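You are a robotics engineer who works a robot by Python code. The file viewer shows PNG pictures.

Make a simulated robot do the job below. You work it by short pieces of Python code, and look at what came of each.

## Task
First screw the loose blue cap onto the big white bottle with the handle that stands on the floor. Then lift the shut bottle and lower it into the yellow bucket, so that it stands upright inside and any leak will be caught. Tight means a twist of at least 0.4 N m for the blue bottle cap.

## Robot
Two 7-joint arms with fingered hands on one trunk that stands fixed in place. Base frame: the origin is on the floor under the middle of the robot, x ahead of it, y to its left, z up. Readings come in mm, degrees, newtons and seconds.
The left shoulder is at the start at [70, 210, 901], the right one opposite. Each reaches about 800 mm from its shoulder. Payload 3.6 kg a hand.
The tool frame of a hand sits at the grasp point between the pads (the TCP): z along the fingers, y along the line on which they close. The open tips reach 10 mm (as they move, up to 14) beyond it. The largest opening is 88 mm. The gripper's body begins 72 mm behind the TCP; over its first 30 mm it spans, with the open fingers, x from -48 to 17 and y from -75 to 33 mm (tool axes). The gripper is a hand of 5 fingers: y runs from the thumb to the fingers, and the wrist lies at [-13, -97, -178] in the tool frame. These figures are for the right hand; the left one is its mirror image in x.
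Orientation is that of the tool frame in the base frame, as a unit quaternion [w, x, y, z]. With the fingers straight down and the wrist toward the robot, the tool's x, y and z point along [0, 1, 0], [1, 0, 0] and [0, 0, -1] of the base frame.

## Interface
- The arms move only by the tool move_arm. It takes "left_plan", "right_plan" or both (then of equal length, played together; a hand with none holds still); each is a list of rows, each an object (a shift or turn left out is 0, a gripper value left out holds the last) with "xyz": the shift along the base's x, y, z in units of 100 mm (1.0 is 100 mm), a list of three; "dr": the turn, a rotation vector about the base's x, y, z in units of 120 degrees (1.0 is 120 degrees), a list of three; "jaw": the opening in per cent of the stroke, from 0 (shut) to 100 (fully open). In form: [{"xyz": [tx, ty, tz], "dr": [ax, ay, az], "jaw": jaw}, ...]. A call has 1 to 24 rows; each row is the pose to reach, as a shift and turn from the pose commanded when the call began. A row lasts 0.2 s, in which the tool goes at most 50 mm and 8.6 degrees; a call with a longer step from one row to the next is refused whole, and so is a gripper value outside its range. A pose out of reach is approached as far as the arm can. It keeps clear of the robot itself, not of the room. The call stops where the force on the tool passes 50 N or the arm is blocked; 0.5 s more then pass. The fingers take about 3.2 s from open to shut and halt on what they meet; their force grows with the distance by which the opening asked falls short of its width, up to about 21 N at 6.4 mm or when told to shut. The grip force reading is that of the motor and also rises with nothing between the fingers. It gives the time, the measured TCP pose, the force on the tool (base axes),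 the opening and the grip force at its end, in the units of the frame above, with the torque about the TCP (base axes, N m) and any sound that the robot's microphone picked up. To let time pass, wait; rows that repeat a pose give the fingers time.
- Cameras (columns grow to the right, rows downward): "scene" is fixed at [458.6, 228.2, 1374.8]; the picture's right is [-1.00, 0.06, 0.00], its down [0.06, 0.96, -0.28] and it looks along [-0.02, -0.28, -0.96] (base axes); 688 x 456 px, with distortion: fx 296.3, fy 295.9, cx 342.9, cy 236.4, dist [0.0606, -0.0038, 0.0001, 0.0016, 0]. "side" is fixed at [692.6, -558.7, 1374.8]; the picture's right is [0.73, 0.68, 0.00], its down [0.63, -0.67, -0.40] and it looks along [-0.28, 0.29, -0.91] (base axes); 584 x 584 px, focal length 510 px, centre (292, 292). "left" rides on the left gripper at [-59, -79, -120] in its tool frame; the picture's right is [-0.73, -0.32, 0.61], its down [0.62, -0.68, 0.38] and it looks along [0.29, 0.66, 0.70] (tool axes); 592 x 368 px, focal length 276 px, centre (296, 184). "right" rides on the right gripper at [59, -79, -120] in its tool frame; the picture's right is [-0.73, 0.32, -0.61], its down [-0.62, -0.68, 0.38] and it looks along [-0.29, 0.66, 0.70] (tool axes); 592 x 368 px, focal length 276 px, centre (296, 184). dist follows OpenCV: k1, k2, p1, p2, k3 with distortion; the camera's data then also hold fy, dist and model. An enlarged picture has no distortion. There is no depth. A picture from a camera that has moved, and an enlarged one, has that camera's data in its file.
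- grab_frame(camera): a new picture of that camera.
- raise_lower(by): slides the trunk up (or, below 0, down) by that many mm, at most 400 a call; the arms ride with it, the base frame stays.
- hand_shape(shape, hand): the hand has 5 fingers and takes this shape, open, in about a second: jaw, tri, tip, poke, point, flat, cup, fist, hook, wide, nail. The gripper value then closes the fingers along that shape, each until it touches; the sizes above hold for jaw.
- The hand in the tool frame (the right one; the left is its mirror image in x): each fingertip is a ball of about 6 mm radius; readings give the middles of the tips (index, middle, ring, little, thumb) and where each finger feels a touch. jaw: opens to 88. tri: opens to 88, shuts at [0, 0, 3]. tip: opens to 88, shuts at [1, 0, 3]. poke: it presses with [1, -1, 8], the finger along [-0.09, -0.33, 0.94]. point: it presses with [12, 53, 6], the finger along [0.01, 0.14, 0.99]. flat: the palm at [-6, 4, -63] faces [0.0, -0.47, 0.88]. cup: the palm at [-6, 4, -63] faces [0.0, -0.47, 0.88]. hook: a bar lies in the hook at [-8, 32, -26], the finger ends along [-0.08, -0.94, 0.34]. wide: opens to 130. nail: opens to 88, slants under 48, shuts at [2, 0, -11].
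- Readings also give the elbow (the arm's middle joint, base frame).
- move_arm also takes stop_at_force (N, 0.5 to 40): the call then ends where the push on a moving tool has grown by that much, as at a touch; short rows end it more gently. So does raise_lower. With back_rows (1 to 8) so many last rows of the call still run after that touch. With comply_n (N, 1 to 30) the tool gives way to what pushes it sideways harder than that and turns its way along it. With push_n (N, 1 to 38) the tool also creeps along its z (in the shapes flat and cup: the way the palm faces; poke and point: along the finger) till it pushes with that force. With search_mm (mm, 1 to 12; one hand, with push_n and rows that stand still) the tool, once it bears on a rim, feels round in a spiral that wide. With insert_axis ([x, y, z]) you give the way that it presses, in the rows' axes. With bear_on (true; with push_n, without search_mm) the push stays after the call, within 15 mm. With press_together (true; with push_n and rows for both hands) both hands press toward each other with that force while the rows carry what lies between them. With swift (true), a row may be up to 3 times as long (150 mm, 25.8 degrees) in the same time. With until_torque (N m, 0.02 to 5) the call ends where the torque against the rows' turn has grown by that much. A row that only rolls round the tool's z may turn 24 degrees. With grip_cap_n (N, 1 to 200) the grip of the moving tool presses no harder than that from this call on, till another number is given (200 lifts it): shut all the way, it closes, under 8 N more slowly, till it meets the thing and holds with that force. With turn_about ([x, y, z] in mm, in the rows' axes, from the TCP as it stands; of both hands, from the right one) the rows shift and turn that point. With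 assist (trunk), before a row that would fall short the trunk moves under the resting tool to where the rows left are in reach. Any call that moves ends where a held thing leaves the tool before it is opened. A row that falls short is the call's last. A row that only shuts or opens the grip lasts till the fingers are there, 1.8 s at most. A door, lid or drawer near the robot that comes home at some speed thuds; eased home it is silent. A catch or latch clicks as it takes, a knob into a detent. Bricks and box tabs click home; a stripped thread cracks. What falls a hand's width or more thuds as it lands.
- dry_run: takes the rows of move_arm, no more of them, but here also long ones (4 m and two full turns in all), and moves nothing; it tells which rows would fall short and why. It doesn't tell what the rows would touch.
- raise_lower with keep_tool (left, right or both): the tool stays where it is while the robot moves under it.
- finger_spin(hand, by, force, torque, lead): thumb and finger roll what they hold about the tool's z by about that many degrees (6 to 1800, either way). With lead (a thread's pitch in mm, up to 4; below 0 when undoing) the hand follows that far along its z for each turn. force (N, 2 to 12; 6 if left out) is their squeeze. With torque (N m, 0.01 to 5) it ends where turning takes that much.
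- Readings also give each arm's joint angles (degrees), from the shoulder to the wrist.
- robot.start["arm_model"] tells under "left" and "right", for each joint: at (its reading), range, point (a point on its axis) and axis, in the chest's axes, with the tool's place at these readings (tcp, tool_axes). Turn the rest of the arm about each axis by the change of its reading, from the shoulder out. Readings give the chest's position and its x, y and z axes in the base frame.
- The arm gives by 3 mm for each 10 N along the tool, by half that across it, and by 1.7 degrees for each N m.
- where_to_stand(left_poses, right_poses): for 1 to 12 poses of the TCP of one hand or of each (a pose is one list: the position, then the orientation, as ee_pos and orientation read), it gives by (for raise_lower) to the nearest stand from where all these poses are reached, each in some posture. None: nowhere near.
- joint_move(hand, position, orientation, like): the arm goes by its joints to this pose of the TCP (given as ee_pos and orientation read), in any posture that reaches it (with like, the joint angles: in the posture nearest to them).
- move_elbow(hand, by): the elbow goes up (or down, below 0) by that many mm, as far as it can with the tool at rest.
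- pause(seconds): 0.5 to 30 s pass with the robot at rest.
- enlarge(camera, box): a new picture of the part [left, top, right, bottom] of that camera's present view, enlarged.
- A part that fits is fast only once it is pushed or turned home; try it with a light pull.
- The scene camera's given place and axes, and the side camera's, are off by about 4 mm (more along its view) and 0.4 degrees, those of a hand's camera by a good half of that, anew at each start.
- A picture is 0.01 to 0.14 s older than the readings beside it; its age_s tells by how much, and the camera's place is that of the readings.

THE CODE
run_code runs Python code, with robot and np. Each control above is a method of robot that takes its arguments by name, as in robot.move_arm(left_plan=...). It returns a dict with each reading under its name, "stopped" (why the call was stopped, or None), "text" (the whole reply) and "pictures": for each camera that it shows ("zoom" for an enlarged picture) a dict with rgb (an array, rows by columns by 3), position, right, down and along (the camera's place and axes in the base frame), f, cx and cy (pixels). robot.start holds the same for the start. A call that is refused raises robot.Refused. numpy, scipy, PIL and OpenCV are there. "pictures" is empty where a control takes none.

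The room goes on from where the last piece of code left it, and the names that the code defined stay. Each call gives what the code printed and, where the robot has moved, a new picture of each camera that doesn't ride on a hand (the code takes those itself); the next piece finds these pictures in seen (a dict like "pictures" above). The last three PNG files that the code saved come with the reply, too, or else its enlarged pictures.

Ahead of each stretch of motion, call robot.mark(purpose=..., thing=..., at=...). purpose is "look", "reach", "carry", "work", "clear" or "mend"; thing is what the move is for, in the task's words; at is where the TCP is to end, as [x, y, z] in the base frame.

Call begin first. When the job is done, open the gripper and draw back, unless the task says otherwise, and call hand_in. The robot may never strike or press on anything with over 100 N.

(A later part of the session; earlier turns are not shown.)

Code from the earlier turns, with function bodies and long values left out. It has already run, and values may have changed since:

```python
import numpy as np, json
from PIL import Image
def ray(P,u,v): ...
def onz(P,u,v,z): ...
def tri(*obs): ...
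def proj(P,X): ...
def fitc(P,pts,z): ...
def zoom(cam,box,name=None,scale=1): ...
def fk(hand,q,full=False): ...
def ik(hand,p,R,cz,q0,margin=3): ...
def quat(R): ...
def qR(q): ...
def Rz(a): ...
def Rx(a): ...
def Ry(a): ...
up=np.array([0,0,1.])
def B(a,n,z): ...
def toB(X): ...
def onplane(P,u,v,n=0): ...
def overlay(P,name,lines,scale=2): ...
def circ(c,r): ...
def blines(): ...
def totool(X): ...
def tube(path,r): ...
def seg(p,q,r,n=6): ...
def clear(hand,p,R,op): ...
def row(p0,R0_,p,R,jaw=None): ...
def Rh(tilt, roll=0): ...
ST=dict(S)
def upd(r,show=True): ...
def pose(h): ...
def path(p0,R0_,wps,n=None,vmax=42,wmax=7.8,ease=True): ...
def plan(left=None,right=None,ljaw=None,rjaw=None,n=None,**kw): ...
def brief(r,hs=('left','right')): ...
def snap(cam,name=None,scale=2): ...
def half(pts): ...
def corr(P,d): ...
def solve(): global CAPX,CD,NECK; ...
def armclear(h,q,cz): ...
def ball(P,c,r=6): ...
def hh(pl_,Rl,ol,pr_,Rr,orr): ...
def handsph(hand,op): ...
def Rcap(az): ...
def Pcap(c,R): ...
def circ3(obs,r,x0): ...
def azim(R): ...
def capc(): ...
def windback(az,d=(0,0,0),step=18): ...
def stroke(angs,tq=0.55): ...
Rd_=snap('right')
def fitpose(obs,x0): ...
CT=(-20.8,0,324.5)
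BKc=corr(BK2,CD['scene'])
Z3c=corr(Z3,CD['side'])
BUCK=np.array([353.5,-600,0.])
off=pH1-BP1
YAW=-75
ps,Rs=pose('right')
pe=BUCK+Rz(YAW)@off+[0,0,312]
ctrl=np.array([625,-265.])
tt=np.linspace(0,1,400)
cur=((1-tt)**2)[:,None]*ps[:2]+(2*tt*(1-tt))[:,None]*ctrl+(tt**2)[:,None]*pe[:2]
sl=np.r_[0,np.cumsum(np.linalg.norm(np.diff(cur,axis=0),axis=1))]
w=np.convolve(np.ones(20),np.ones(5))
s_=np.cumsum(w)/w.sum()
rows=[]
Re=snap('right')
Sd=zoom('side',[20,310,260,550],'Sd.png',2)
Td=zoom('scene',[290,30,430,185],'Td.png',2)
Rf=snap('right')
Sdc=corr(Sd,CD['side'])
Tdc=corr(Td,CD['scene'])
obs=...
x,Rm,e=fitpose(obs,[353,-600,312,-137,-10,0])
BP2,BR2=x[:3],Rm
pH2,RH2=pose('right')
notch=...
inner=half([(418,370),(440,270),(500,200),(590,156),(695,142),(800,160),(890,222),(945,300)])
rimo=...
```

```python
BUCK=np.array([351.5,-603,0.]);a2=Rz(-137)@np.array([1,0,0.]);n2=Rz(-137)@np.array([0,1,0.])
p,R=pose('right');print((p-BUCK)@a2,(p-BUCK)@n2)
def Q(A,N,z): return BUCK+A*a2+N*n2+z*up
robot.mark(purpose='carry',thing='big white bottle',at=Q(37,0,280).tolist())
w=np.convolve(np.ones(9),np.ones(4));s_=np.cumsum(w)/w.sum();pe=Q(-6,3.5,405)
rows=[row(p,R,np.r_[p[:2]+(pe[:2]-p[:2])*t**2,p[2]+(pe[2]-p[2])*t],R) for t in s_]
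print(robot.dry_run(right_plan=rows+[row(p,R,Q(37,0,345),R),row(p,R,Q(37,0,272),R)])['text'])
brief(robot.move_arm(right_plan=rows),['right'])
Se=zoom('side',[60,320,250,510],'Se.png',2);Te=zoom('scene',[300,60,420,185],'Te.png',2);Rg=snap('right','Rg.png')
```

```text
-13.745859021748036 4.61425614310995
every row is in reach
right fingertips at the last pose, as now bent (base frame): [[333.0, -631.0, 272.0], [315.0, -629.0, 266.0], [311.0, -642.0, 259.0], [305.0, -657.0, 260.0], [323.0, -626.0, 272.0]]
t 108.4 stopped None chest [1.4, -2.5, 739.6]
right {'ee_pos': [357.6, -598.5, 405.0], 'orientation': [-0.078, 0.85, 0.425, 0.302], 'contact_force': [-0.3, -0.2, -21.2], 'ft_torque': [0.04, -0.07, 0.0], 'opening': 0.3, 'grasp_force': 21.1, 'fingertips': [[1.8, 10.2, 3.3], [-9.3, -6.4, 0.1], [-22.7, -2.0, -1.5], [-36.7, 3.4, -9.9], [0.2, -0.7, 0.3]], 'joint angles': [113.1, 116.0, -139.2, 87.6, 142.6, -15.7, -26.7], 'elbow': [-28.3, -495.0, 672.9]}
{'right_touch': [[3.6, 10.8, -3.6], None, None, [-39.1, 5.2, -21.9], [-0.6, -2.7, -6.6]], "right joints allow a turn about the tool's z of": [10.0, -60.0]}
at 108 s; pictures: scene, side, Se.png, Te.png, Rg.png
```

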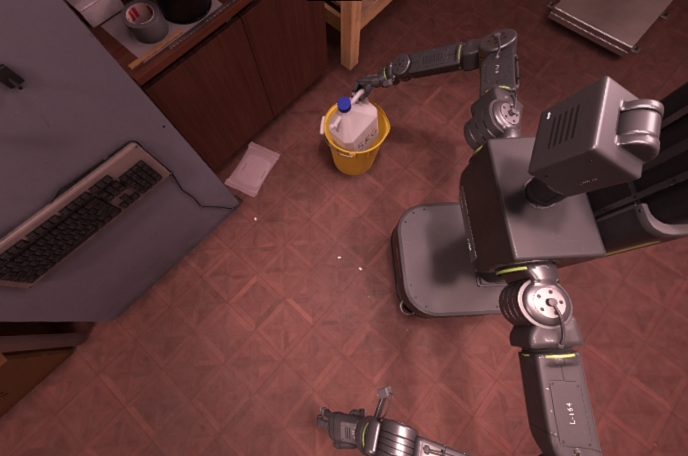

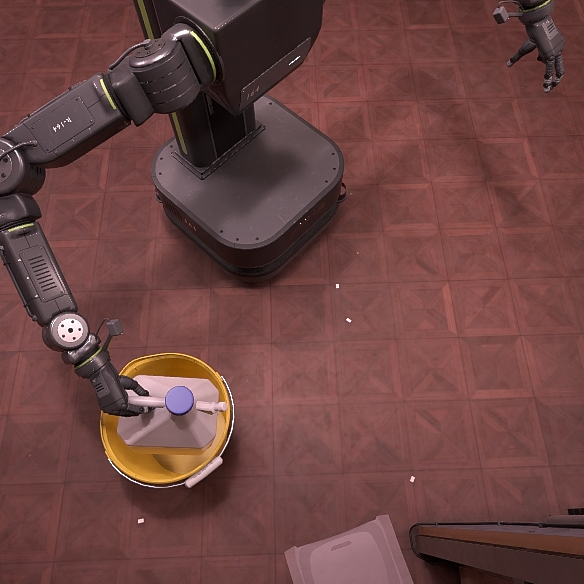

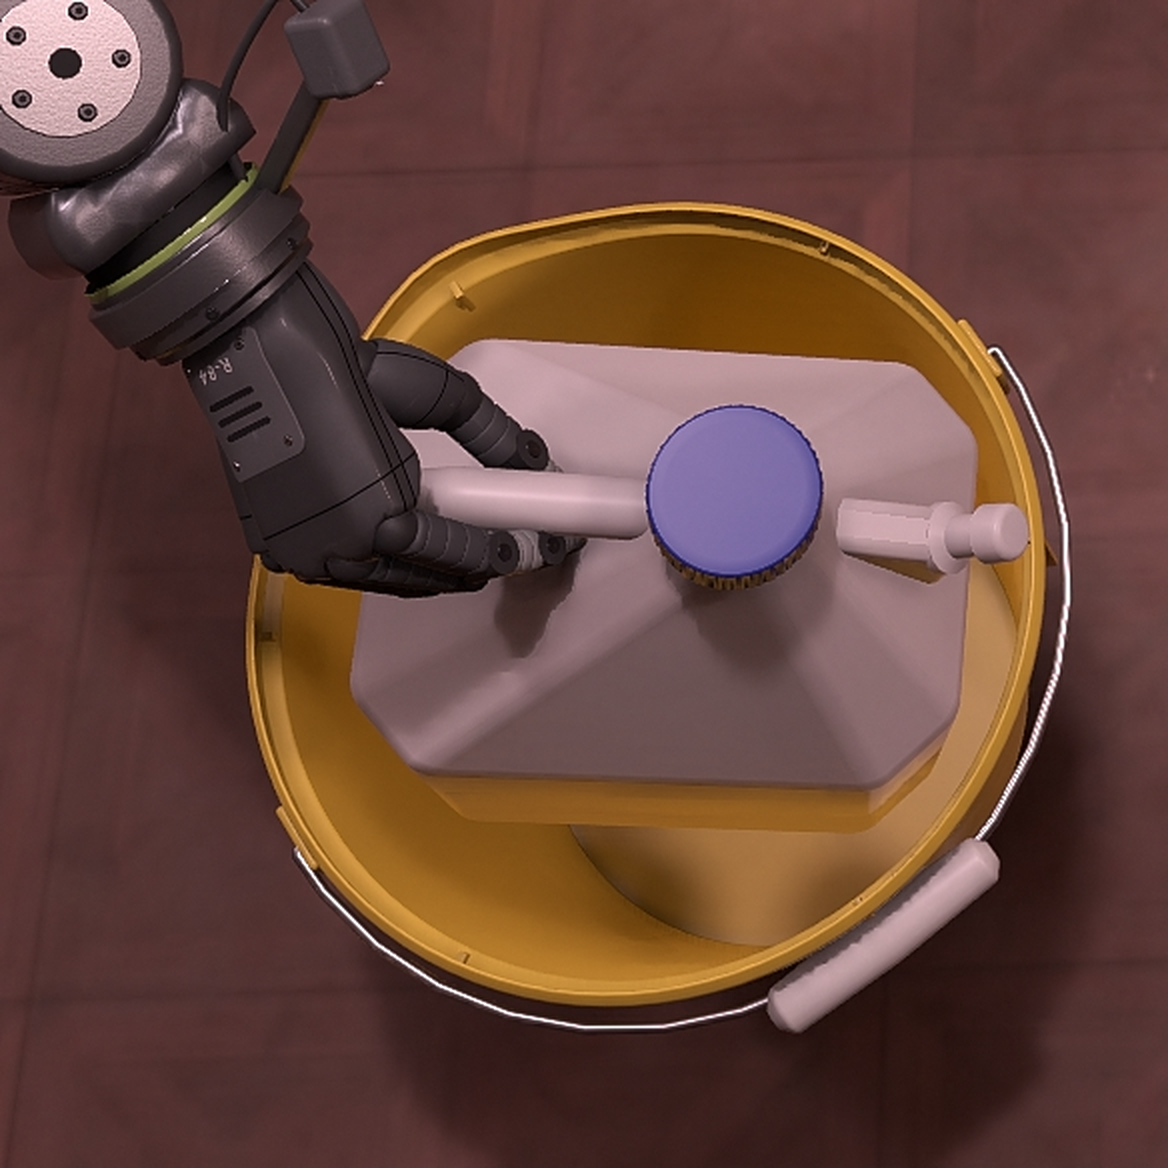

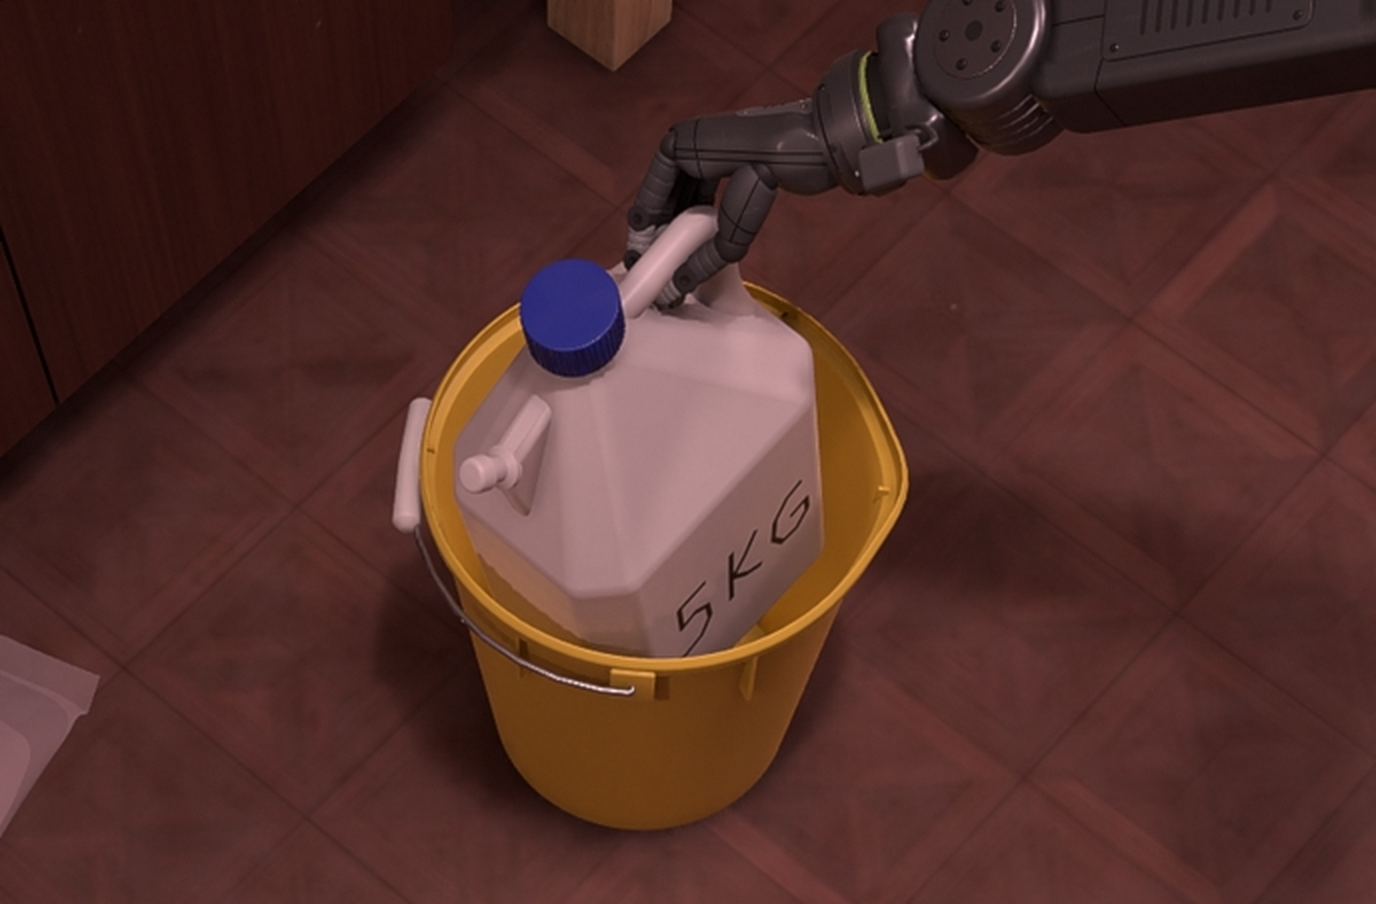

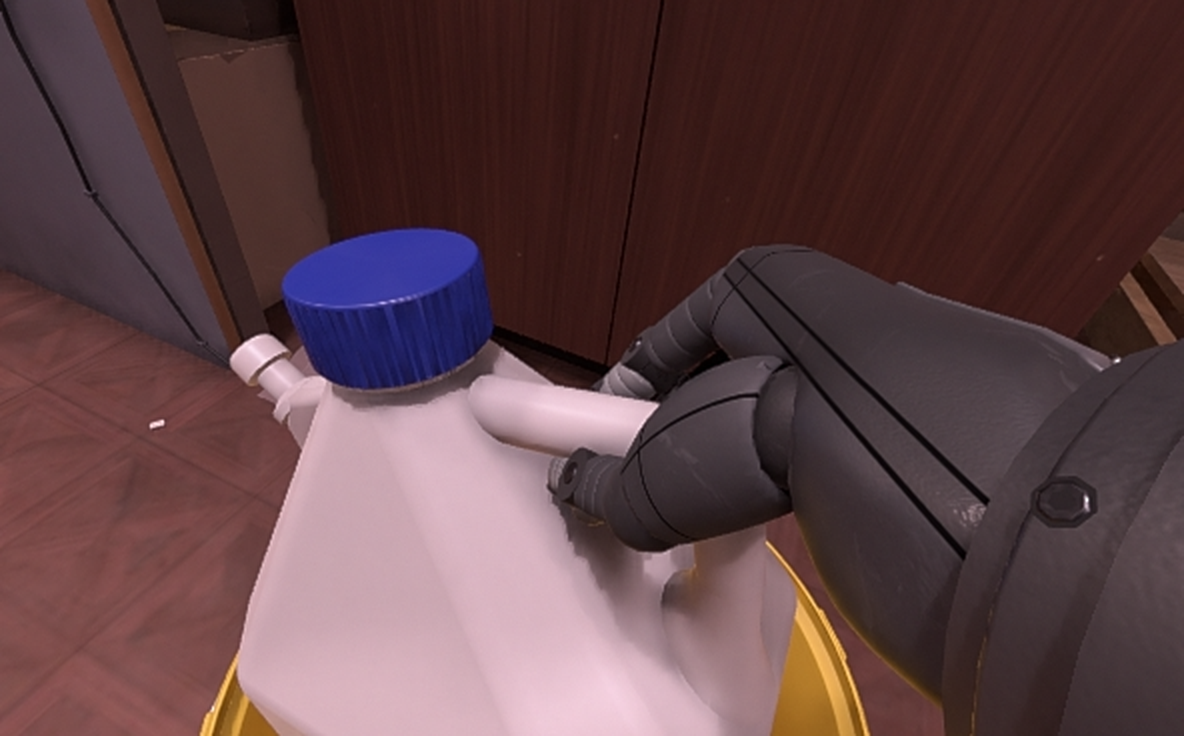

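```python
Sec=corr(Se,CD['side']);Tec=corr(Te,CD['scene'])
p,R=pose('right');Rb_=Rz(-137)@Ry(-11.6)@Rx(-.9);bp=p-Rb_@np.array([36.5,-.5,273])
def an(v): return np.array([v@a2,v@n2]).round(1)
print('kin',an(bp-BUCK),bp[2])
for P,bc,obs_ in ((Sec,np.array([353.8,-600.1,0]),[((734,490),CT),((487,338),(74.5,-71,184)),((912,363),(-74.5,-71,184)),((870,788),(-74,71.5,181)),((415,772),(74,71.5,181)),((866,832),(-71,70,1)),((468,820),(71,70,1))]),
                  (Tec,np.array([349,-606,0]),[((571,305),CT),((575,596),(-98,-47,182)),((636,593),(-74,-71,182)),((811,398),(74,-71,182)),((824,548),(71,-70,1))])):
    print([an(onz(P,u/2,v/2,(bp+Rb_@np.array(m))[2])-Rb_@np.array(m)-bc).tolist() for (u,v),m in obs_])
wp=[(-3,3.3,400),(2,3,393),(8,2.6,386),(14,2.2,379),(20,1.8,372),(25,1.4,366),(30,1,360),(34,.7,354),(36.5,.5,348)]
rows=[row(p,R,Q(*w_),R) for w_ in wp]
print(robot.dry_run(right_plan=rows)['text'])
```

```text
kin [11.6 -2.9] 130.26191092845977
[[17.1, -0.1], [11.0, -2.9], [16.4, -2.5], [19.5, -2.4], [17.3, -3.2], [10.9, -2.6], [17.1, -3.2]]
[[16.0, 0.2], [17.1, 1.0], [16.4, -0.9], [17.3, 1.1], [22.9, -0.2]]
every row is in reach
right fingertips at the last pose, as now bent (base frame): [[335.0, -634.0, 348.0], [316.0, -633.0, 342.0], [312.0, -645.0, 335.0], [306.0, -660.0, 336.0], [324.0, -630.0, 348.0]]
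at 108 s; pictures: scene, side
```

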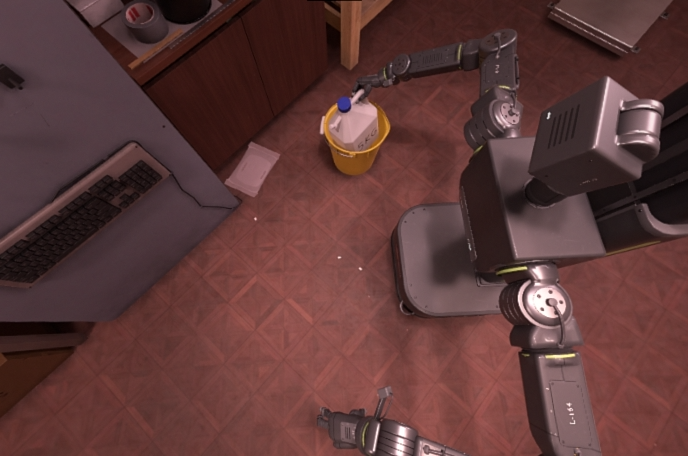

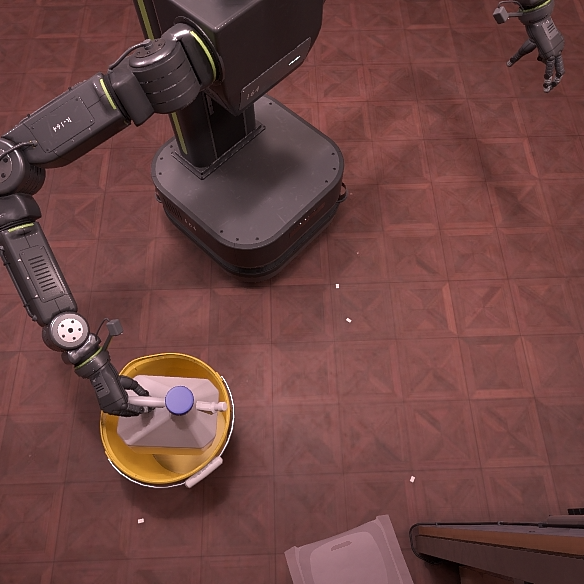

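```python
wp=[(-4,3.3,400),(0,3,393),(5,2.8,386),(11,2.5,379),(17,2.2,372),(22,2,366),(27,1.7,360),(31,1.4,354),(33,1.2,348)]
rows=[row(p,R,Q(*w_),R) for w_ in wp]
brief(robot.move_arm(right_plan=rows,stop_at_force=12),['right'])
print(an(pose('right')[0]-BUCK),an(np.array(ST['right_contact_force'])))
Sf=zoom('side',[60,320,250,510],'Sf.png',2);Tf=zoom('scene',[300,60,420,185],'Tf.png',2);Rh_=snap('right','Rh.png')
```

```text
t 112.0 stopped None chest [1.2, -2.0, 740.6]
right {'ee_pos': [326.4, -627.4, 348.0], 'orientation': [-0.079, 0.849, 0.425, 0.304], 'contact_force': [0.5, 0.3, -19.6], 'ft_torque': [0.14, -0.24, 0.0], 'opening': 0.3, 'grasp_force': 20.8, 'fingertips': [[2.0, 9.0, 3.5], [-9.3, -6.4, 0.1], [-22.7, -2.0, -1.5], [-35.7, 4.0, -9.9], [0.2, -0.7, 0.3]], 'joint angles': [140.1, 129.7, -145.8, 71.9, 121.6, -33.0, -28.1], 'elbow': [-29.7, -454.8, 585.6]}
{'right_touch': [[4.2, 11.3, 0.4], [-7.6, 8.3, -16.2], None, [-37.8, 3.2, -16.9], [-0.3, -2.8, -7.0]], "right joints allow a turn about the tool's z of": [10.0, -40.0]}
[35.   0.7] [-0.6  0.1]
at 112 s; pictures: scene, side, Sf.png, Tf.png, Rh.png
```

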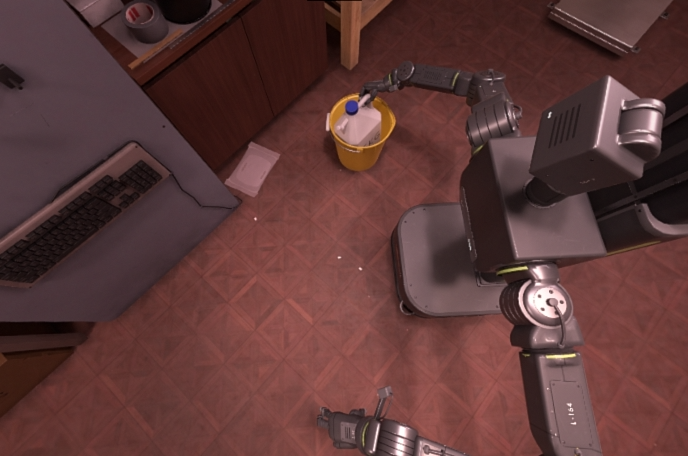

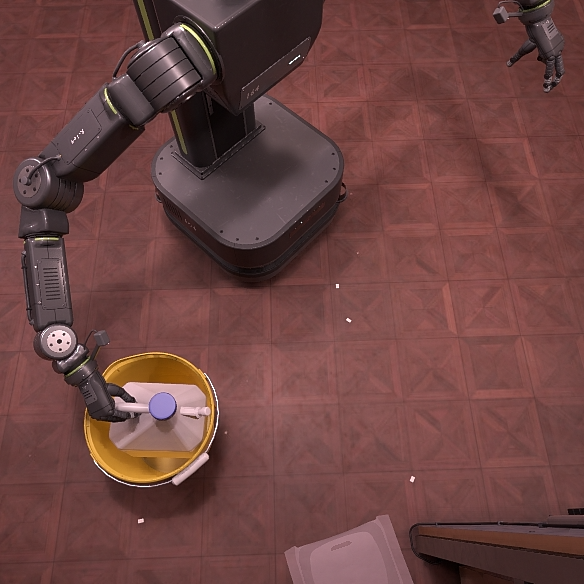

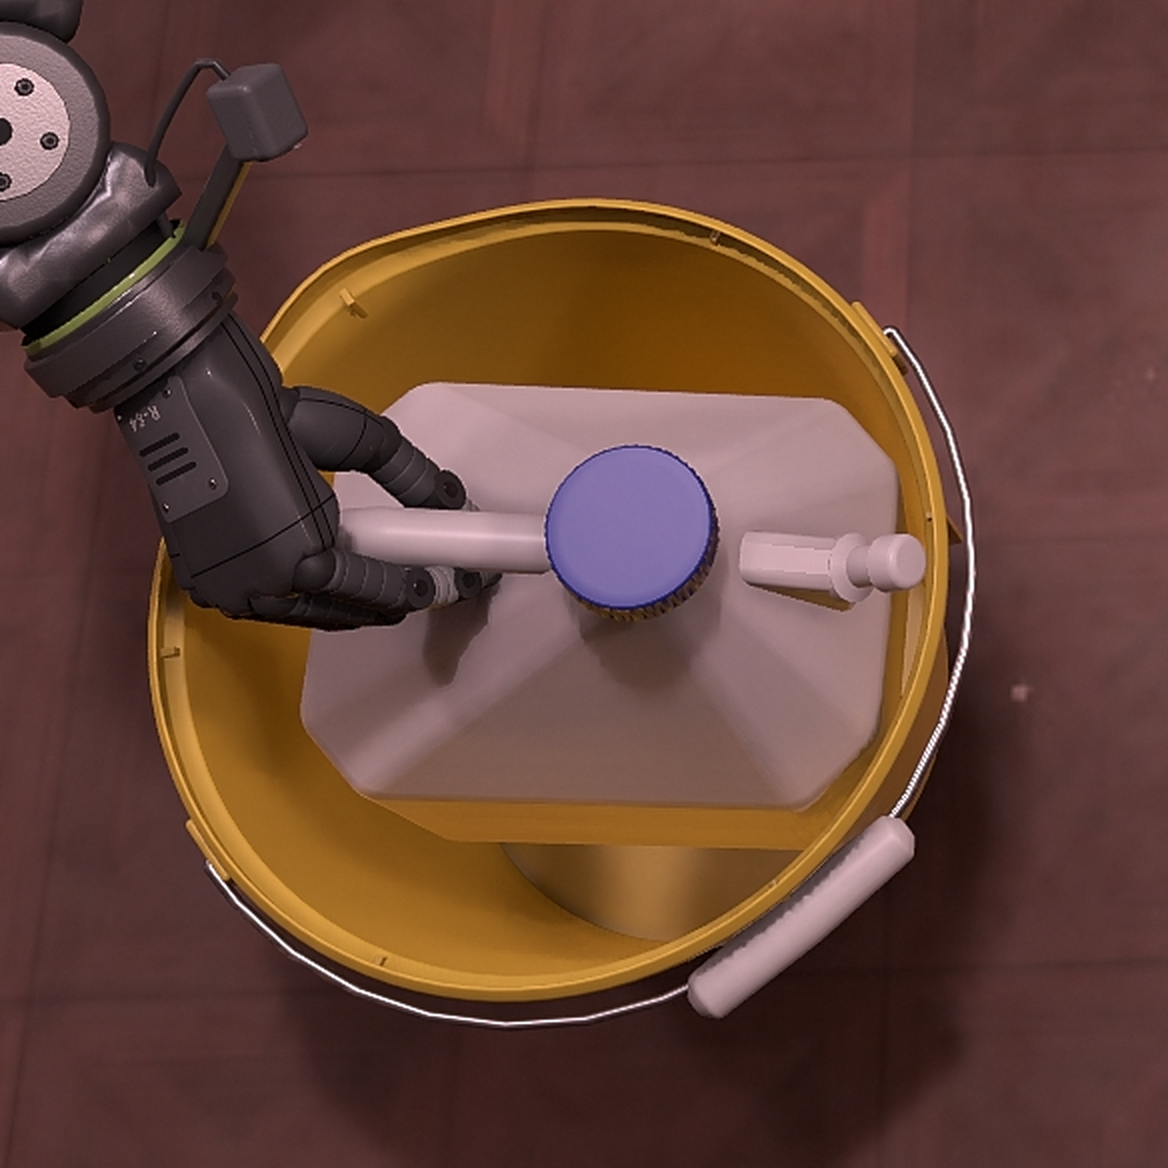

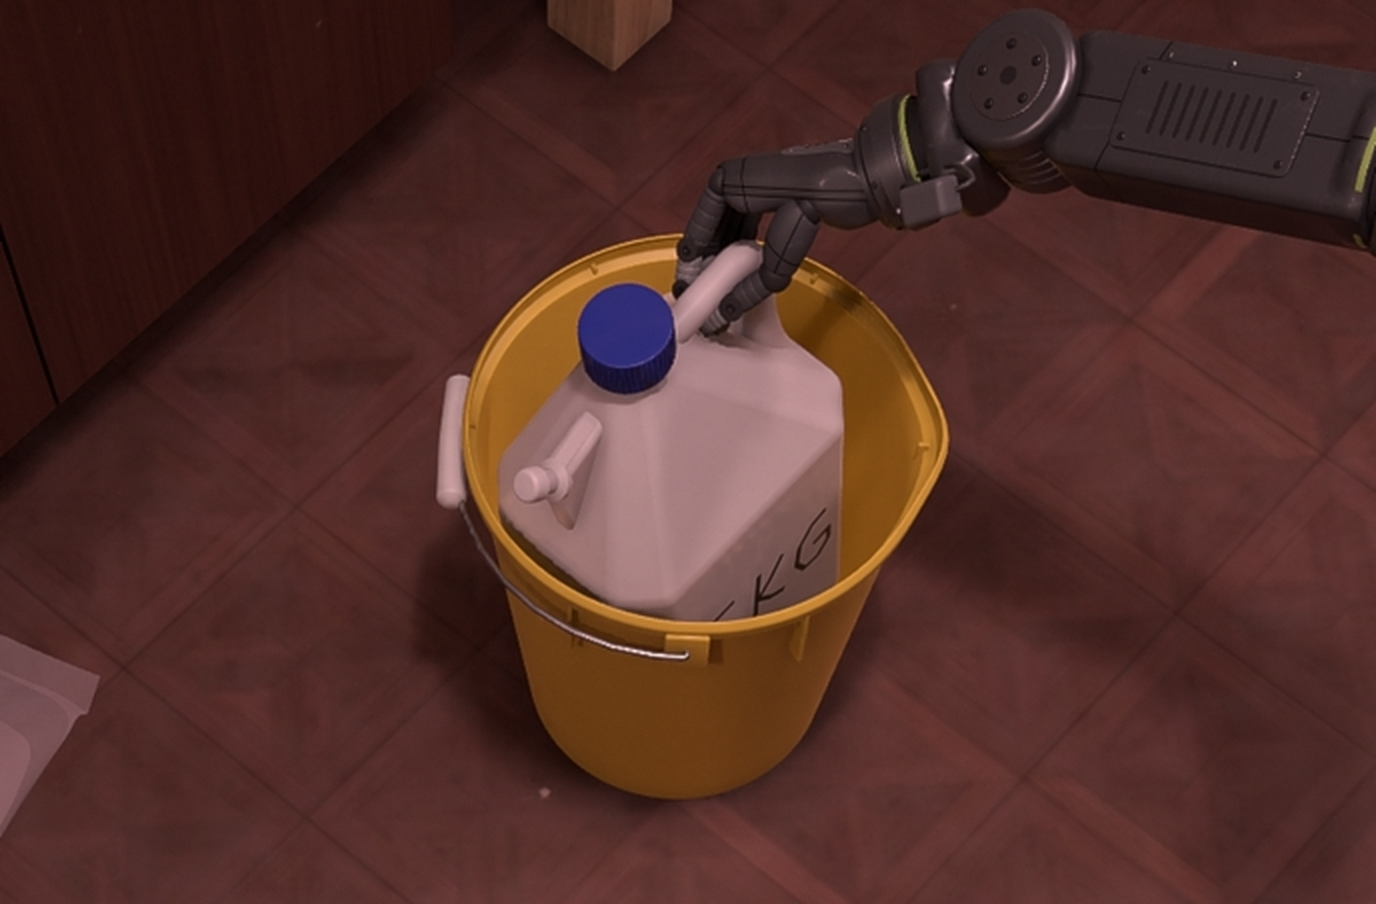

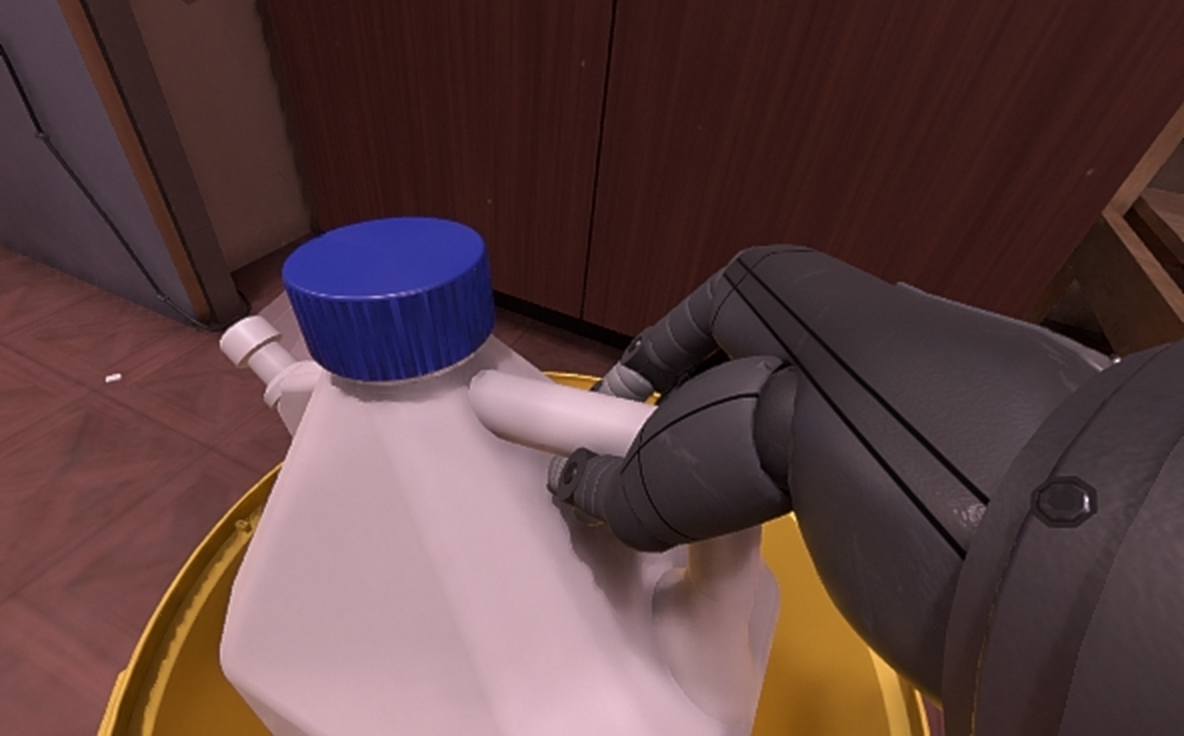

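```python
Sfc=corr(Sf,CD['side']);Tfc=corr(Tf,CD['scene'])
rimE=half([(246,635),(275,790),(440,980),(610,1007),(770,972),(940,845),(1045,560),(990,370),(830,235),(690,202)])
rimF=half([(148,650),(180,800),(350,977),(510,1001),(680,965),(850,835),(948,590),(890,360),(725,224),(590,198)])
b0=fitc(Sec,rimE,258);b1=fitc(Sfc,rimF,258);print(b0,b1,an(np.r_[b1[0][:2]-b0[0][:2],0]))
print(fitc(Tec,half([(500,740),(545,800),(640,830),(730,806),(775,758)]),0),fitc(Tfc,half([(538,715),(585,773),(680,799),(765,775),(808,728)]),0))
# per-camera shifts so that both agree with the arm near the bucket
def sh(P,d): Q_=dict(P);Q_['position']=P['position']+np.array(d,float);return Q_
B0=BUCK-4.5*a2
dS=np.r_[B0[:2]-[353.8,-600.1],0];dT=np.r_[B0[:2]-[349,-606],0]
def fit2(Sx,Tx,so,to):
    A=sh(corr(Sx,CD['side']),dS);Bq=sh(corr(Tx,CD['scene']),dT)
    x,Rm,e=fitpose([(A,*o) for o in so]+[(Bq,*o) for o in to],[340,-610,100,-137,-8,0]);print(x.round(1),e);return x,Rm
fit2(Se,Te,[((734,490),CT),((487,338),(74.5,-71,184)),((912,363),(-74.5,-71,184)),((870,788),(-74,71.5,181)),((415,772),(74,71.5,181)),((866,832),(-71,70,1)),((468,820),(71,70,1))],[((571,305),CT),((575,596),(-98,-47,182)),((636,593),(-74,-71,182)),((811,398),(74,-71,182)),((824,548),(71,-70,1))])
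x,Rm=fit2(Sf,Tf,[((629,527),CT),((420,382),(74.5,-71,184)),((832,399),(-74.5,-71,184)),((800,807),(-74,71.5,181)),((362,797),(74,71.5,181)),((446,839),(71,70,1))],[((627,325),CT),((612,602),(-98,-47,182)),((672,601),(-74,-71,182)),((842,428),(74,-71,182))])
bc=np.r_[b1[0][:2],0]+dS
for m in [(95,46,1),(95,-46,1),(-95,46,1),(-95,-46,1),(-98,47,182),(-98,-47,182)]:
    X=x[:3]+Rm@np.array(m,float);print(m,X[2].round(0),'r',np.linalg.norm((X-bc)[:2]).round(1),'wall',(100+.123*(X[2]-5)).round(1))
# lean from the hand camera: cap top and spout
for nm,P,c,s in (('e',Rg,(381,265),(248,350)),('f',Rh_,(383,255),(240,333))):
    Pc=corr(P,CD['right']);print(nm,[np.degrees(np.arcsin(ray(Pc,u/2,v/2)[1][2])).round(1) for u,v in (c,s)])
```

```text
(array([ 353.3, -600.4,  139.7]), np.float64(2.26)) (array([ 327.6, -622.6,  139.9]), np.float64(1.41)) [33.9 -1.3]
(array([ 348. , -604.8,  105.7]), np.float64(0.62)) (array([ 322.1, -626.3,  104.8]), np.float64(0.81))
[ 341.8 -608.2  134.5 -137.1  -11.7   -1.2] [2.1 4.8 1.  3.6 1.2 5.1 0.6 1.5 0.5 1.3 1.  4.4]
[ 323.9 -626.2   77.  -137.4   -8.1   -1.2] [1.1 1.7 2.2 1.4 0.9 0.1 2.3 2.9 0.9 0.3]
(95, 46, 1) 91.0 r 110.0 wall 110.5
(95, -46, 1) 92.0 r 110.1 wall 110.8
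(-95, 46, 1) 64.0 r 99.1 wall 107.2
(-95, -46, 1) 66.0 r 99.7 wall 107.4
(-98, 47, 182) 242.0 r 127.0 wall 129.2
(-98, -47, 182) 244.0 r 124.7 wall 129.4
e [np.float64(-30.2), np.float64(-35.7)]
f [np.float64(-29.3), np.float64(-34.1)]
at 112 s; pictures: none, as the robot has not moved
```

```python
import math
def amax(z): return math.sqrt((100+.123*(z*1000-5))**2-46**2)/1000
def sim(cmds,mb=.4,muf=.3,mu=.3,tau=(.08,.08),tg=.1,log=False):
    # cmds: list of (time, dA mm, dz mm), linear in between
    m=2.15;I=m*.0063;Ib=mb*.013;g=9.81;dt=2e-4
    cz=.080;pv=(.0385,.277-cz);bz=.11
    th=math.radians(-8);c,s=math.cos(th),math.sin(th)
    x=.0395+cz*s;z=.076+cz*c;vx=vz=w=0
    X=.034;Z=bz;ph=0;VX=VZ=W=0
    h0=(x+pv[0]*c+pv[1]*s,z-pv[0]*s+pv[1]*c+m*g/4000)
    T=[q[0] for q in cmds];N=int(T[-1]/dt);ts=np.arange(N)*dt
    CA=(np.interp(ts,T,[q[1] for q in cmds])/1000).tolist();CZ=(np.interp(ts,T,[q[2] for q in cmds])/1000).tolist()
    f1=[0,0];f2=[0,0];out=[];maxtip=0;tn=.137;nn=math.hypot(1,tn)
    for i in range(N):
        for k,u in enumerate((CA[i],CZ[i])):
            f1[k]+=(u-f1[k])*dt/tau[0];f2[k]+=(f1[k]-f2[k])*dt/tau[1]
        c,s=math.cos(th),math.sin(th);C,S_=math.cos(ph),math.sin(ph)
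        rx=pv[0]*c+pv[1]*s;rz=-pv[0]*s+pv[1]*c
        fx=3000*(h0[0]+f2[0]-x-rx)-40*(vx+w*rz);dzz=h0[1]+f2[1]-z-rz
        fz=4000*dzz-40*(vz-w*rx) if dzz>0 else 1500*dzz
        Fx=fx;Fz=fz-m*g;M=rz*fx-rx*fz-tg*math.tanh(w/.02)
        GX=0;GZ=-mb*g;GM=0
        for a,b in ((.095,-cz),(-.095,-cz),(.098,.182-cz),(-.098,.182-cz)):
            rx=a*c+b*s;rz=-a*s+b*c;qx=x+rx-X;qz=z+rz-Z
            la=qx*C-qz*S_;lz=qx*S_+qz*C+bz;sg=1 if a>0 else -1
            pen=sg*la-amax(min(lz,.258))
            if pen>0:
                n0,n1=-sg/nn,tn/nn;nx=n0*C+n1*S_;nz=-n0*S_+n1*C
                ux=vx+w*rz-VX-W*qz;uz=vz-w*rx-VZ+W*qx
                fn=max(0,4e4*pen-60*(ux*nx+uz*nz));ft=-mu*fn*math.tanh((-ux*nz+uz*nx)/max(.002,mu*fn/900))
                fx=fn*nx-ft*nz;fz_=fn*nz+ft*nx
                Fx+=fx;Fz+=fz_;M+=rz*fx-rx*fz_;GX-=fx;GZ-=fz_;GM-=qz*fx-qx*fz_
        for a in (.104,-.104):
            qx=a*C-bz*S_;qz=-a*S_-bz*C
            if Z+qz<0:
                fn=max(0,-5e4*(Z+qz)-80*(VZ-W*qx));ft=-muf*fn*math.tanh((VX+W*qz)/max(.001,muf*fn/900))
                GX+=ft;GZ+=fn;GM+=qz*ft-qx*fn
        vx+=Fx/m*dt;vz+=Fz/m*dt;w+=M/I*dt;VX+=GX/mb*dt;VZ+=GZ/mb*dt;W+=GM/Ib*dt
        x+=vx*dt;z+=vz*dt;th+=w*dt;X+=VX*dt;Z+=VZ*dt;ph+=W*dt;maxtip=max(maxtip,abs(ph))
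        if log and i%500==0: print(round(i*dt,1),round(math.degrees(th),1),round((X-bz*S_)*1000),round(math.degrees(ph),1),round((z-cz*c)*1000))
    return [round(v,1) for v in (math.degrees(th-ph),(X-bz*S_)*1000,(z-cz*c)*1000,math.degrees(maxtip))]
print('straight down',sim([(0,0,0),(1.5,0,-38),(2.2,0,-38)]))
for tau in ((.04,.04),(.1,.1),(.2,.03)):
  for mb,muf in ((.4,.3),(.3,.5)):
    pre=[(0,0,0),(1.6,-50,0),(2.4,-50,0)]
    print(tau,mb,muf,'back',sim(pre,mb,muf,tau=tau),[sim(pre+[(2.6,-50+D,-H),(3.5,-50+D,-H)],mb,muf,tau=tau) for D,H in ((32,38),(45,40),(60,42))])
```

```text
straight down [-6.6, 32.0, 41.0, 0.5]
(0.04, 0.04) 0.4 0.3 back [-9.5, -1.2, 76.4, 1.7] [[-5.0, 4.6, 41.1, 1.7], [-2.7, 7.4, 40.7, 1.7], [0.8, 6.9, 40.9, 1.7]]
(0.04, 0.04) 0.3 0.5 back [-6.7, 28.5, 77.6, 7.5] [[-6.6, 21.0, 40.9, 7.5], [-6.5, 25.7, 38.9, 7.5], [-5.0, 32.7, 38.2, 7.5]]
(0.1, 0.1) 0.4 0.3 back [-9.5, -0.1, 76.5, 1.7] [[-5.8, 8.2, 41.1, 1.7], [-3.9, 12.5, 40.6, 1.7], [-1.2, 15.5, 40.4, 1.7]]
(0.1, 0.1) 0.3 0.5 back [-6.7, 28.7, 77.7, 7.4] [[-6.6, 22.9, 41.6, 7.4], [-6.5, 25.8, 39.3, 7.4], [-5.0, 32.7, 38.6, 7.4]]
(0.2, 0.03) 0.4 0.3 back [-9.5, 0.4, 76.5, 1.7] [[-6.1, 9.2, 41.5, 1.7], [-4.8, 16.0, 40.7, 1.7], [-2.4, 20.1, 40.5, 1.7]]
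(0.2, 0.03) 0.3 0.5 back [-6.7, 28.7, 77.7, 7.3] [[-6.6, 23.7, 42.2, 7.3], [-6.6, 25.7, 40.0, 7.3], [-5.0, 31.9, 39.1, 7.3]]
at 112 s; pictures: none, as the robot has not moved
```

```python
import time;t0=time.time()
PS=[dict(mb=.4,muf=.25,mu=.3,tau=(.06,.06),tg=.15),dict(mb=.4,muf=.25,mu=.3,tau=(.11,.11),tg=.25),dict(mb=.3,muf=.35,mu=.5,tau=(.2,.03),tg=.15),dict(mb=.5,muf=.3,mu=.2,tau=(.1,.1),tg=.08)]
pre=[(0,0,0),(1.4,-55,0),(2.0,-55,0)]
def mk(rows_,pre=pre): 
    t=pre[-1][0];a=pre[-1][1];c=pre+[(t+.2*(i+1),a+d,-h) for i,(d,h) in enumerate(rows_)];return c+[(c[-1][0]+.8,*c[-1][1:])]
for rows_ in ([(60,40)],[(65,33),(65,40)],[(40,28),(60,40)],[(45,20),(62,42)],[(38,32),(62,40)],[(75,40),(58,42)]):
    print(rows_,[sim(mk(rows_),**k)[:3] for k in PS])
for rows_ in ([(-12,0),(-40,0),(-60,5),(-25,25),(-8,40)],[(-15,0),(-45,0),(-55,8),(-15,36),(-8,40)],[(-25,0),(-60,5),(-20,30),(-5,40)],[(-20,0),(-50,5),(-15,32),(0,40)]):
    print(rows_,[sim(mk(rows_,[(0,0,0),(.2,0,0)]),**k) for k in PS])
print(time.time()-t0)
q=np.array(ST['right_joint angles']);p,R=pose('right')
for A,z in ((35,348),(-20,348),(20,320),(40,308)):
    q,e=ik('right',Q(A,1,z),R,740.6,q,margin=1);print(A,z,q.round(0),round(e,1))
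```

```text
[(60, 40)] [[-0.4, 7.3, 42.0], [-5.2, 28.0, 40.4], [-5.5, 28.7, 40.8], [-0.5, 7.4, 42.2]]
[(65, 33), (65, 40)] [[-1.9, 18.9, 41.3], [-6.3, 38.6, 39.5], [-5.6, 35.0, 40.3], [-0.8, 13.9, 41.9]]
[(40, 28), (60, 40)] [[-3.1, 19.0, 40.7], [-6.0, 31.9, 39.7], [-4.5, 24.5, 40.9], [-0.5, 7.1, 42.0]]
[(45, 20), (62, 42)] [[-4.0, 24.8, 39.0], [-5.9, 33.5, 38.5], [-5.4, 30.9, 39.4], [-0.7, 10.5, 40.7]]
[(38, 32), (62, 40)] [[-2.0, 16.2, 41.1], [-6.0, 33.8, 39.6], [-3.8, 23.5, 41.1], [-0.2, 7.7, 42.0]]
[(75, 40), (58, 42)] [[-1.1, 8.5, 40.2], [-5.9, 29.7, 38.3], [-6.3, 31.6, 38.6], [-1.1, 8.5, 40.4]]
[(-12, 0), (-40, 0), (-60, 5), (-25, 25), (-8, 40)] [[-3.8, 9.1, 40.4, 3.1], [-5.9, 18.7, 39.8, 1.2], [-5.6, 16.8, 40.4, 5.5], [-3.3, 6.7, 40.8, 4.7]]
[(-15, 0), (-45, 0), (-55, 8), (-15, 36), (-8, 40)] [[-2.5, 3.3, 40.9, 3.3], [-5.9, 18.7, 39.6, 1.3], [-5.9, 18.4, 40.0, 5.5], [-2.9, 5.2, 40.8, 4.4]]
[(-25, 0), (-60, 5), (-20, 30), (-5, 40)] [[-1.0, -0.2, 41.6, 4.3], [-6.0, 22.2, 39.6, 2.1], [-5.5, 19.4, 40.4, 5.9], [-3.1, 8.9, 40.8, 5.1]]
[(-20, 0), (-50, 5), (-15, 32), (0, 40)] [[-2.3, 10.7, 41.0, 3.6], [-6.0, 26.8, 39.7, 1.4], [-5.8, 25.7, 40.2, 5.1], [-3.5, 15.6, 40.6, 4.1]]
2.7077715396881104
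35 348 [ 141.  130. -146.   71.  121.  -34.  -28.] 0.0
-20 348 [ 149.  136. -146.   79.   98.  -34.  -11.] 0.0
20 320 [ 153.  139. -143.   68.  104.  -41.  -26.] 0.0
40 308 [ 156.  139. -141.   61.  106.  -44.  -32.] 0.0
at 112 s; pictures: none, as the robot has not moved
```

```python
def sim(cmds,mb=.4,muf=.3,mu=.3,tau=(.08,.08),tg=.1,log=False):
    m=2.15;I=m*.0063;Ib=mb*.013;g=9.81;dt=2e-4
    cz=.080;pv=(.0385,.277-cz);bz=.11
    th=math.radians(-8);c,s=math.cos(th),math.sin(th)
    x=.0395+cz*s;z=.076+cz*c;vx=vz=w=0
    X=.034;Z=bz;ph=0;VX=VZ=W=0
    h0=(x+pv[0]*c+pv[1]*s,z-pv[0]*s+pv[1]*c+m*g/4000)
    T=[q[0] for q in cmds];N=int(T[-1]/dt);ts=np.arange(N)*dt
    CA=(np.interp(ts,T,[q[1] for q in cmds])/1000).tolist();CZ=(np.interp(ts,T,[q[2] for q in cmds])/1000).tolist();CR=np.radians(np.interp(ts,T,[q[3] for q in cmds])).tolist()
    f1=[0,0,0];f2=[0,0,0];maxtip=0;tn=.137;nn=math.hypot(1,tn)
    for i in range(N):
        for k,u in enumerate((CA[i],CZ[i],CR[i])):
            f1[k]+=(u-f1[k])*dt/tau[0];f2[k]+=(f1[k]-f2[k])*dt/tau[1]
        wh=(f1[2]-f2[2])/tau[1]
        c,s=math.cos(th),math.sin(th);C,S_=math.cos(ph),math.sin(ph)
        rx=pv[0]*c+pv[1]*s;rz=-pv[0]*s+pv[1]*c
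        fx=3000*(h0[0]+f2[0]-x-rx)-40*(vx+w*rz);dzz=h0[1]+f2[1]-z-rz
        fz=4000*dzz-40*(vz-w*rx) if dzz>0 else 1500*dzz
        Fx=fx;Fz=fz-m*g;M=rz*fx-rx*fz-(tg if w>wh else min(tg,.1))*math.tanh((w-wh)/.02)
        GX=0;GZ=-mb*g;GM=0
        for a,b in ((.095,-cz),(-.095,-cz),(.098,.182-cz),(-.098,.182-cz)):
            rx=a*c+b*s;rz=-a*s+b*c;qx=x+rx-X;qz=z+rz-Z
            la=qx*C-qz*S_;lz=qx*S_+qz*C+bz;sg=1 if a>0 else -1
            pen=sg*la-amax(min(lz,.258))
            if pen>0:
                n0,n1=-sg/nn,tn/nn;nx=n0*C+n1*S_;nz=-n0*S_+n1*C
                ux=vx+w*rz-VX-W*qz;uz=vz-w*rx-VZ+W*qx
                fn=max(0,4e4*pen-60*(ux*nx+uz*nz));ft=-mu*fn*math.tanh((-ux*nz+uz*nx)/max(.002,mu*fn/900))
                fx=fn*nx-ft*nz;fz_=fn*nz+ft*nx
                Fx+=fx;Fz+=fz_;M+=rz*fx-rx*fz_;GX-=fx;GZ-=fz_;GM-=qz*fx-qx*fz_
        for a in (.104,-.104):
            qx=a*C-bz*S_;qz=-a*S_-bz*C
            if Z+qz<0:
                fn=max(0,-5e4*(Z+qz)-80*(VZ-W*qx));ft=-muf*fn*math.tanh((VX+W*qz)/max(.001,muf*fn/900))
                GX+=ft;GZ+=fn;GM+=qz*ft-qx*fn
        vx+=Fx/m*dt;vz+=Fz/m*dt;w+=M/I*dt;VX+=GX/mb*dt;VZ+=GZ/mb*dt;W+=GM/Ib*dt
        x+=vx*dt;z+=vz*dt;th+=w*dt;X+=VX*dt;Z+=VZ*dt;ph+=W*dt;maxtip=max(maxtip,abs(ph))
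        if log and i%500==0: print(round(i*dt,1),round(math.degrees(th),1),round((X-bz*S_)*1000),round(math.degrees(ph),1),round((z-cz*c)*1000))
    return [round(v,1) for v in (math.degrees(th-ph),(X-bz*S_)*1000,(z-cz*c)*1000,math.degrees(maxtip))]
pre=[(0,0,0,0),(1.4,-55,0,0),(2.0,-55,0,0)]
def mk(rows_,pre=pre): 
    t=pre[-1][0];a=pre[-1][1];c=pre+[(t+.2*(i+1),a+d,pre[-1][2]-h,pre[-1][3]+r_) for i,(d,h,r_) in enumerate(rows_)];return c+[(c[-1][0]+.8,*c[-1][1:])]
print('back',[sim(pre,**k) for k in PS])
for rows_ in ([(55,40,10)],[(40,28,8),(60,40,12)],[(38,32,8),(58,40,12)],[(35,35,8),(55,41,12)],[(30,25,8),(45,35,12),(55,40,12)],[(10,8,2),(20,16,4),(30,24,6),(38,30,8),(46,35,10),(52,38,12),(56,40,12)]):
    print(rows_,[sim(mk(rows_),**k)[:3] for k in PS])
pre2=[(0,0,0,0),(1.4,-55,-20,0),(2.0,-55,-20,0)]
print('back lower',[sim(pre2,**k) for k in PS])
for rows_ in ([(46,18,8),(55,21,11)],[(48,12,8),(58,21,12)],[(35,14,8),(58,21,12)]):
    print(rows_,[sim(mk(rows_,pre2),**k)[:3] for k in PS])
for rows_ in ([(-15,0,0),(-45,0,0),(-55,8,0),(-15,36,8),(-4,40,11)],[(-25,0,0),(-60,5,0),(-20,32,8),(-5,40,11)],[(-20,5,0),(-55,15,0),(-12,36,8),(-3,40,11)]):
    print(rows_,[sim(mk(rows_,[(0,0,0,0),(.2,0,0,0)]),**k) for k in PS])
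```

```text
back [[-9.7, -11.6, 76.3, 0.6], [-9.7, -10.7, 76.3, 0.6], [-7.4, 9.2, 76.8, 4.6], [-9.5, -3.5, 76.6, 2.1]]
[(55, 40, 10)] [[-0.0, 0.5, 42.2], [-1.8, 8.0, 42.0], [-5.0, 21.4, 41.1], [-0.1, 0.6, 42.4]]
[(40, 28, 8), (60, 40, 12)] [[0.2, 4.5, 42.2], [-0.5, 7.2, 42.2], [-4.0, 22.7, 41.1], [1.0, 0.7, 42.7]]
[(38, 32, 8), (58, 40, 12)] [[0.3, 1.8, 42.2], [-0.1, 3.5, 42.3], [-3.9, 20.1, 41.0], [0.7, 0.1, 42.4]]
[(35, 35, 8), (55, 41, 12)] [[0.2, -0.4, 41.3], [0.2, -0.8, 41.7], [-3.9, 16.9, 40.3], [0.3, -1.1, 41.5]]
[(30, 25, 8), (45, 35, 12), (55, 40, 12)] [[0.2, -0.7, 42.1], [-0.3, 1.6, 42.1], [-4.4, 19.8, 40.5], [0.8, -3.5, 42.4]]
[(10, 8, 2), (20, 16, 4), (30, 24, 6), (38, 30, 8), (46, 35, 10), (52, 38, 12), (56, 40, 12)] [[-4.8, 22.8, 39.7], [-4.5, 21.4, 39.9], [-3.2, 15.7, 40.7], [-0.0, 1.3, 41.9]]
back lower [[-7.4, -6.7, 56.3, 2.6], [-7.4, -5.8, 56.5, 2.6], [-6.7, 8.4, 57.1, 5.3], [-7.1, 2.2, 56.7, 4.2]]
[(46, 18, 8), (55, 21, 11)] [[-2.1, 9.4, 40.3], [-2.3, 10.1, 40.4], [-3.5, 15.1, 40.0], [-2.7, 12.0, 40.0]]
[(48, 12, 8), (58, 21, 12)] [[-0.9, 7.2, 40.9], [-1.1, 7.9, 41.1], [-2.9, 15.9, 40.5], [-1.4, 9.3, 40.8]]
[(35, 14, 8), (58, 21, 12)] [[-1.1, 8.1, 40.8], [-1.1, 7.6, 41.0], [-2.7, 14.5, 40.3], [-1.5, 9.5, 40.6]]
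[(-15, 0, 0), (-45, 0, 0), (-55, 8, 0), (-15, 36, 8), (-4, 40, 11)] [[-0.6, -0.8, 41.7, 3.8], [-2.2, 5.8, 41.3, 3.0], [-4.9, 17.8, 40.5, 5.8], [-1.6, 3.2, 41.3, 4.4]]
[(-25, 0, 0), (-60, 5, 0), (-20, 32, 8), (-5, 40, 11)] [[-0.1, -4.3, 42.0, 4.9], [-2.7, 7.0, 41.2, 3.8], [-4.5, 15.2, 40.8, 6.1], [-2.4, 5.8, 41.0, 5.1]]
[(-20, 5, 0), (-55, 15, 0), (-12, 36, 8), (-3, 40, 11)] [[-1.7, 4.9, 41.2, 5.3], [-3.1, 10.7, 40.8, 3.9], [-4.7, 18.1, 40.5, 5.5], [-3.1, 10.9, 40.6, 5.0]]
at 112 s; pictures: none, as the robot has not moved
```

```python
p,R=pose('right');d=-53*a2-8*up
robot.mark(purpose='mend',thing='yellow bucket',at=(p+d).tolist())
w=np.convolve(np.ones(6),np.ones(3));s_=np.cumsum(w)/w.sum()
rows=[{'xyz':(d*t/100).tolist()} for t in s_]
brief(robot.move_arm(right_plan=rows),['right'])
print(an(pose('right')[0]-BUCK),an(np.array(ST['right_contact_force'])),an(100*np.array(ST['right_ft_torque'])))
Sg=zoom('side',[60,320,250,510],'Sg.png',2);Tg=zoom('scene',[300,60,420,185],'Tg.png',2);Ri=snap('right','Ri.png')
```

```text
t 114.4 stopped None chest [0.6, 2.1, 740.7]
right {'ee_pos': [365.4, -594.5, 352.8], 'orientation': [-0.07, 0.85, 0.426, 0.302], 'contact_force': [-5.6, -4.2, 7.5], 'ft_torque': [-0.14, -0.25, -0.04], 'opening': 0.3, 'grasp_force': 21.1, 'fingertips': [[2.0, 8.8, 2.5], [-9.3, -6.4, 0.1], [-22.7, -2.0, -1.5], [-36.2, 2.2, -10.2], [1.0, 0.8, -0.5]], 'joint angles': [149.0, 136.4, -144.6, 79.3, 95.8, -34.5, -10.5], 'elbow': [-15.1, -433.4, 550.5]}
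{'right_touch': [[4.3, 9.2, 6.3], None, None, [-40.5, 5.7, -23.4], [2.4, -1.1, -8.0]], "right joints allow a turn about the tool's z of": [0.0, -40.0]}
[-16.    3.3] [ 7.  -0.7] [27.3  8.7]
at 114 s; pictures: scene, side, Sg.png, Tg.png, Ri.png
```

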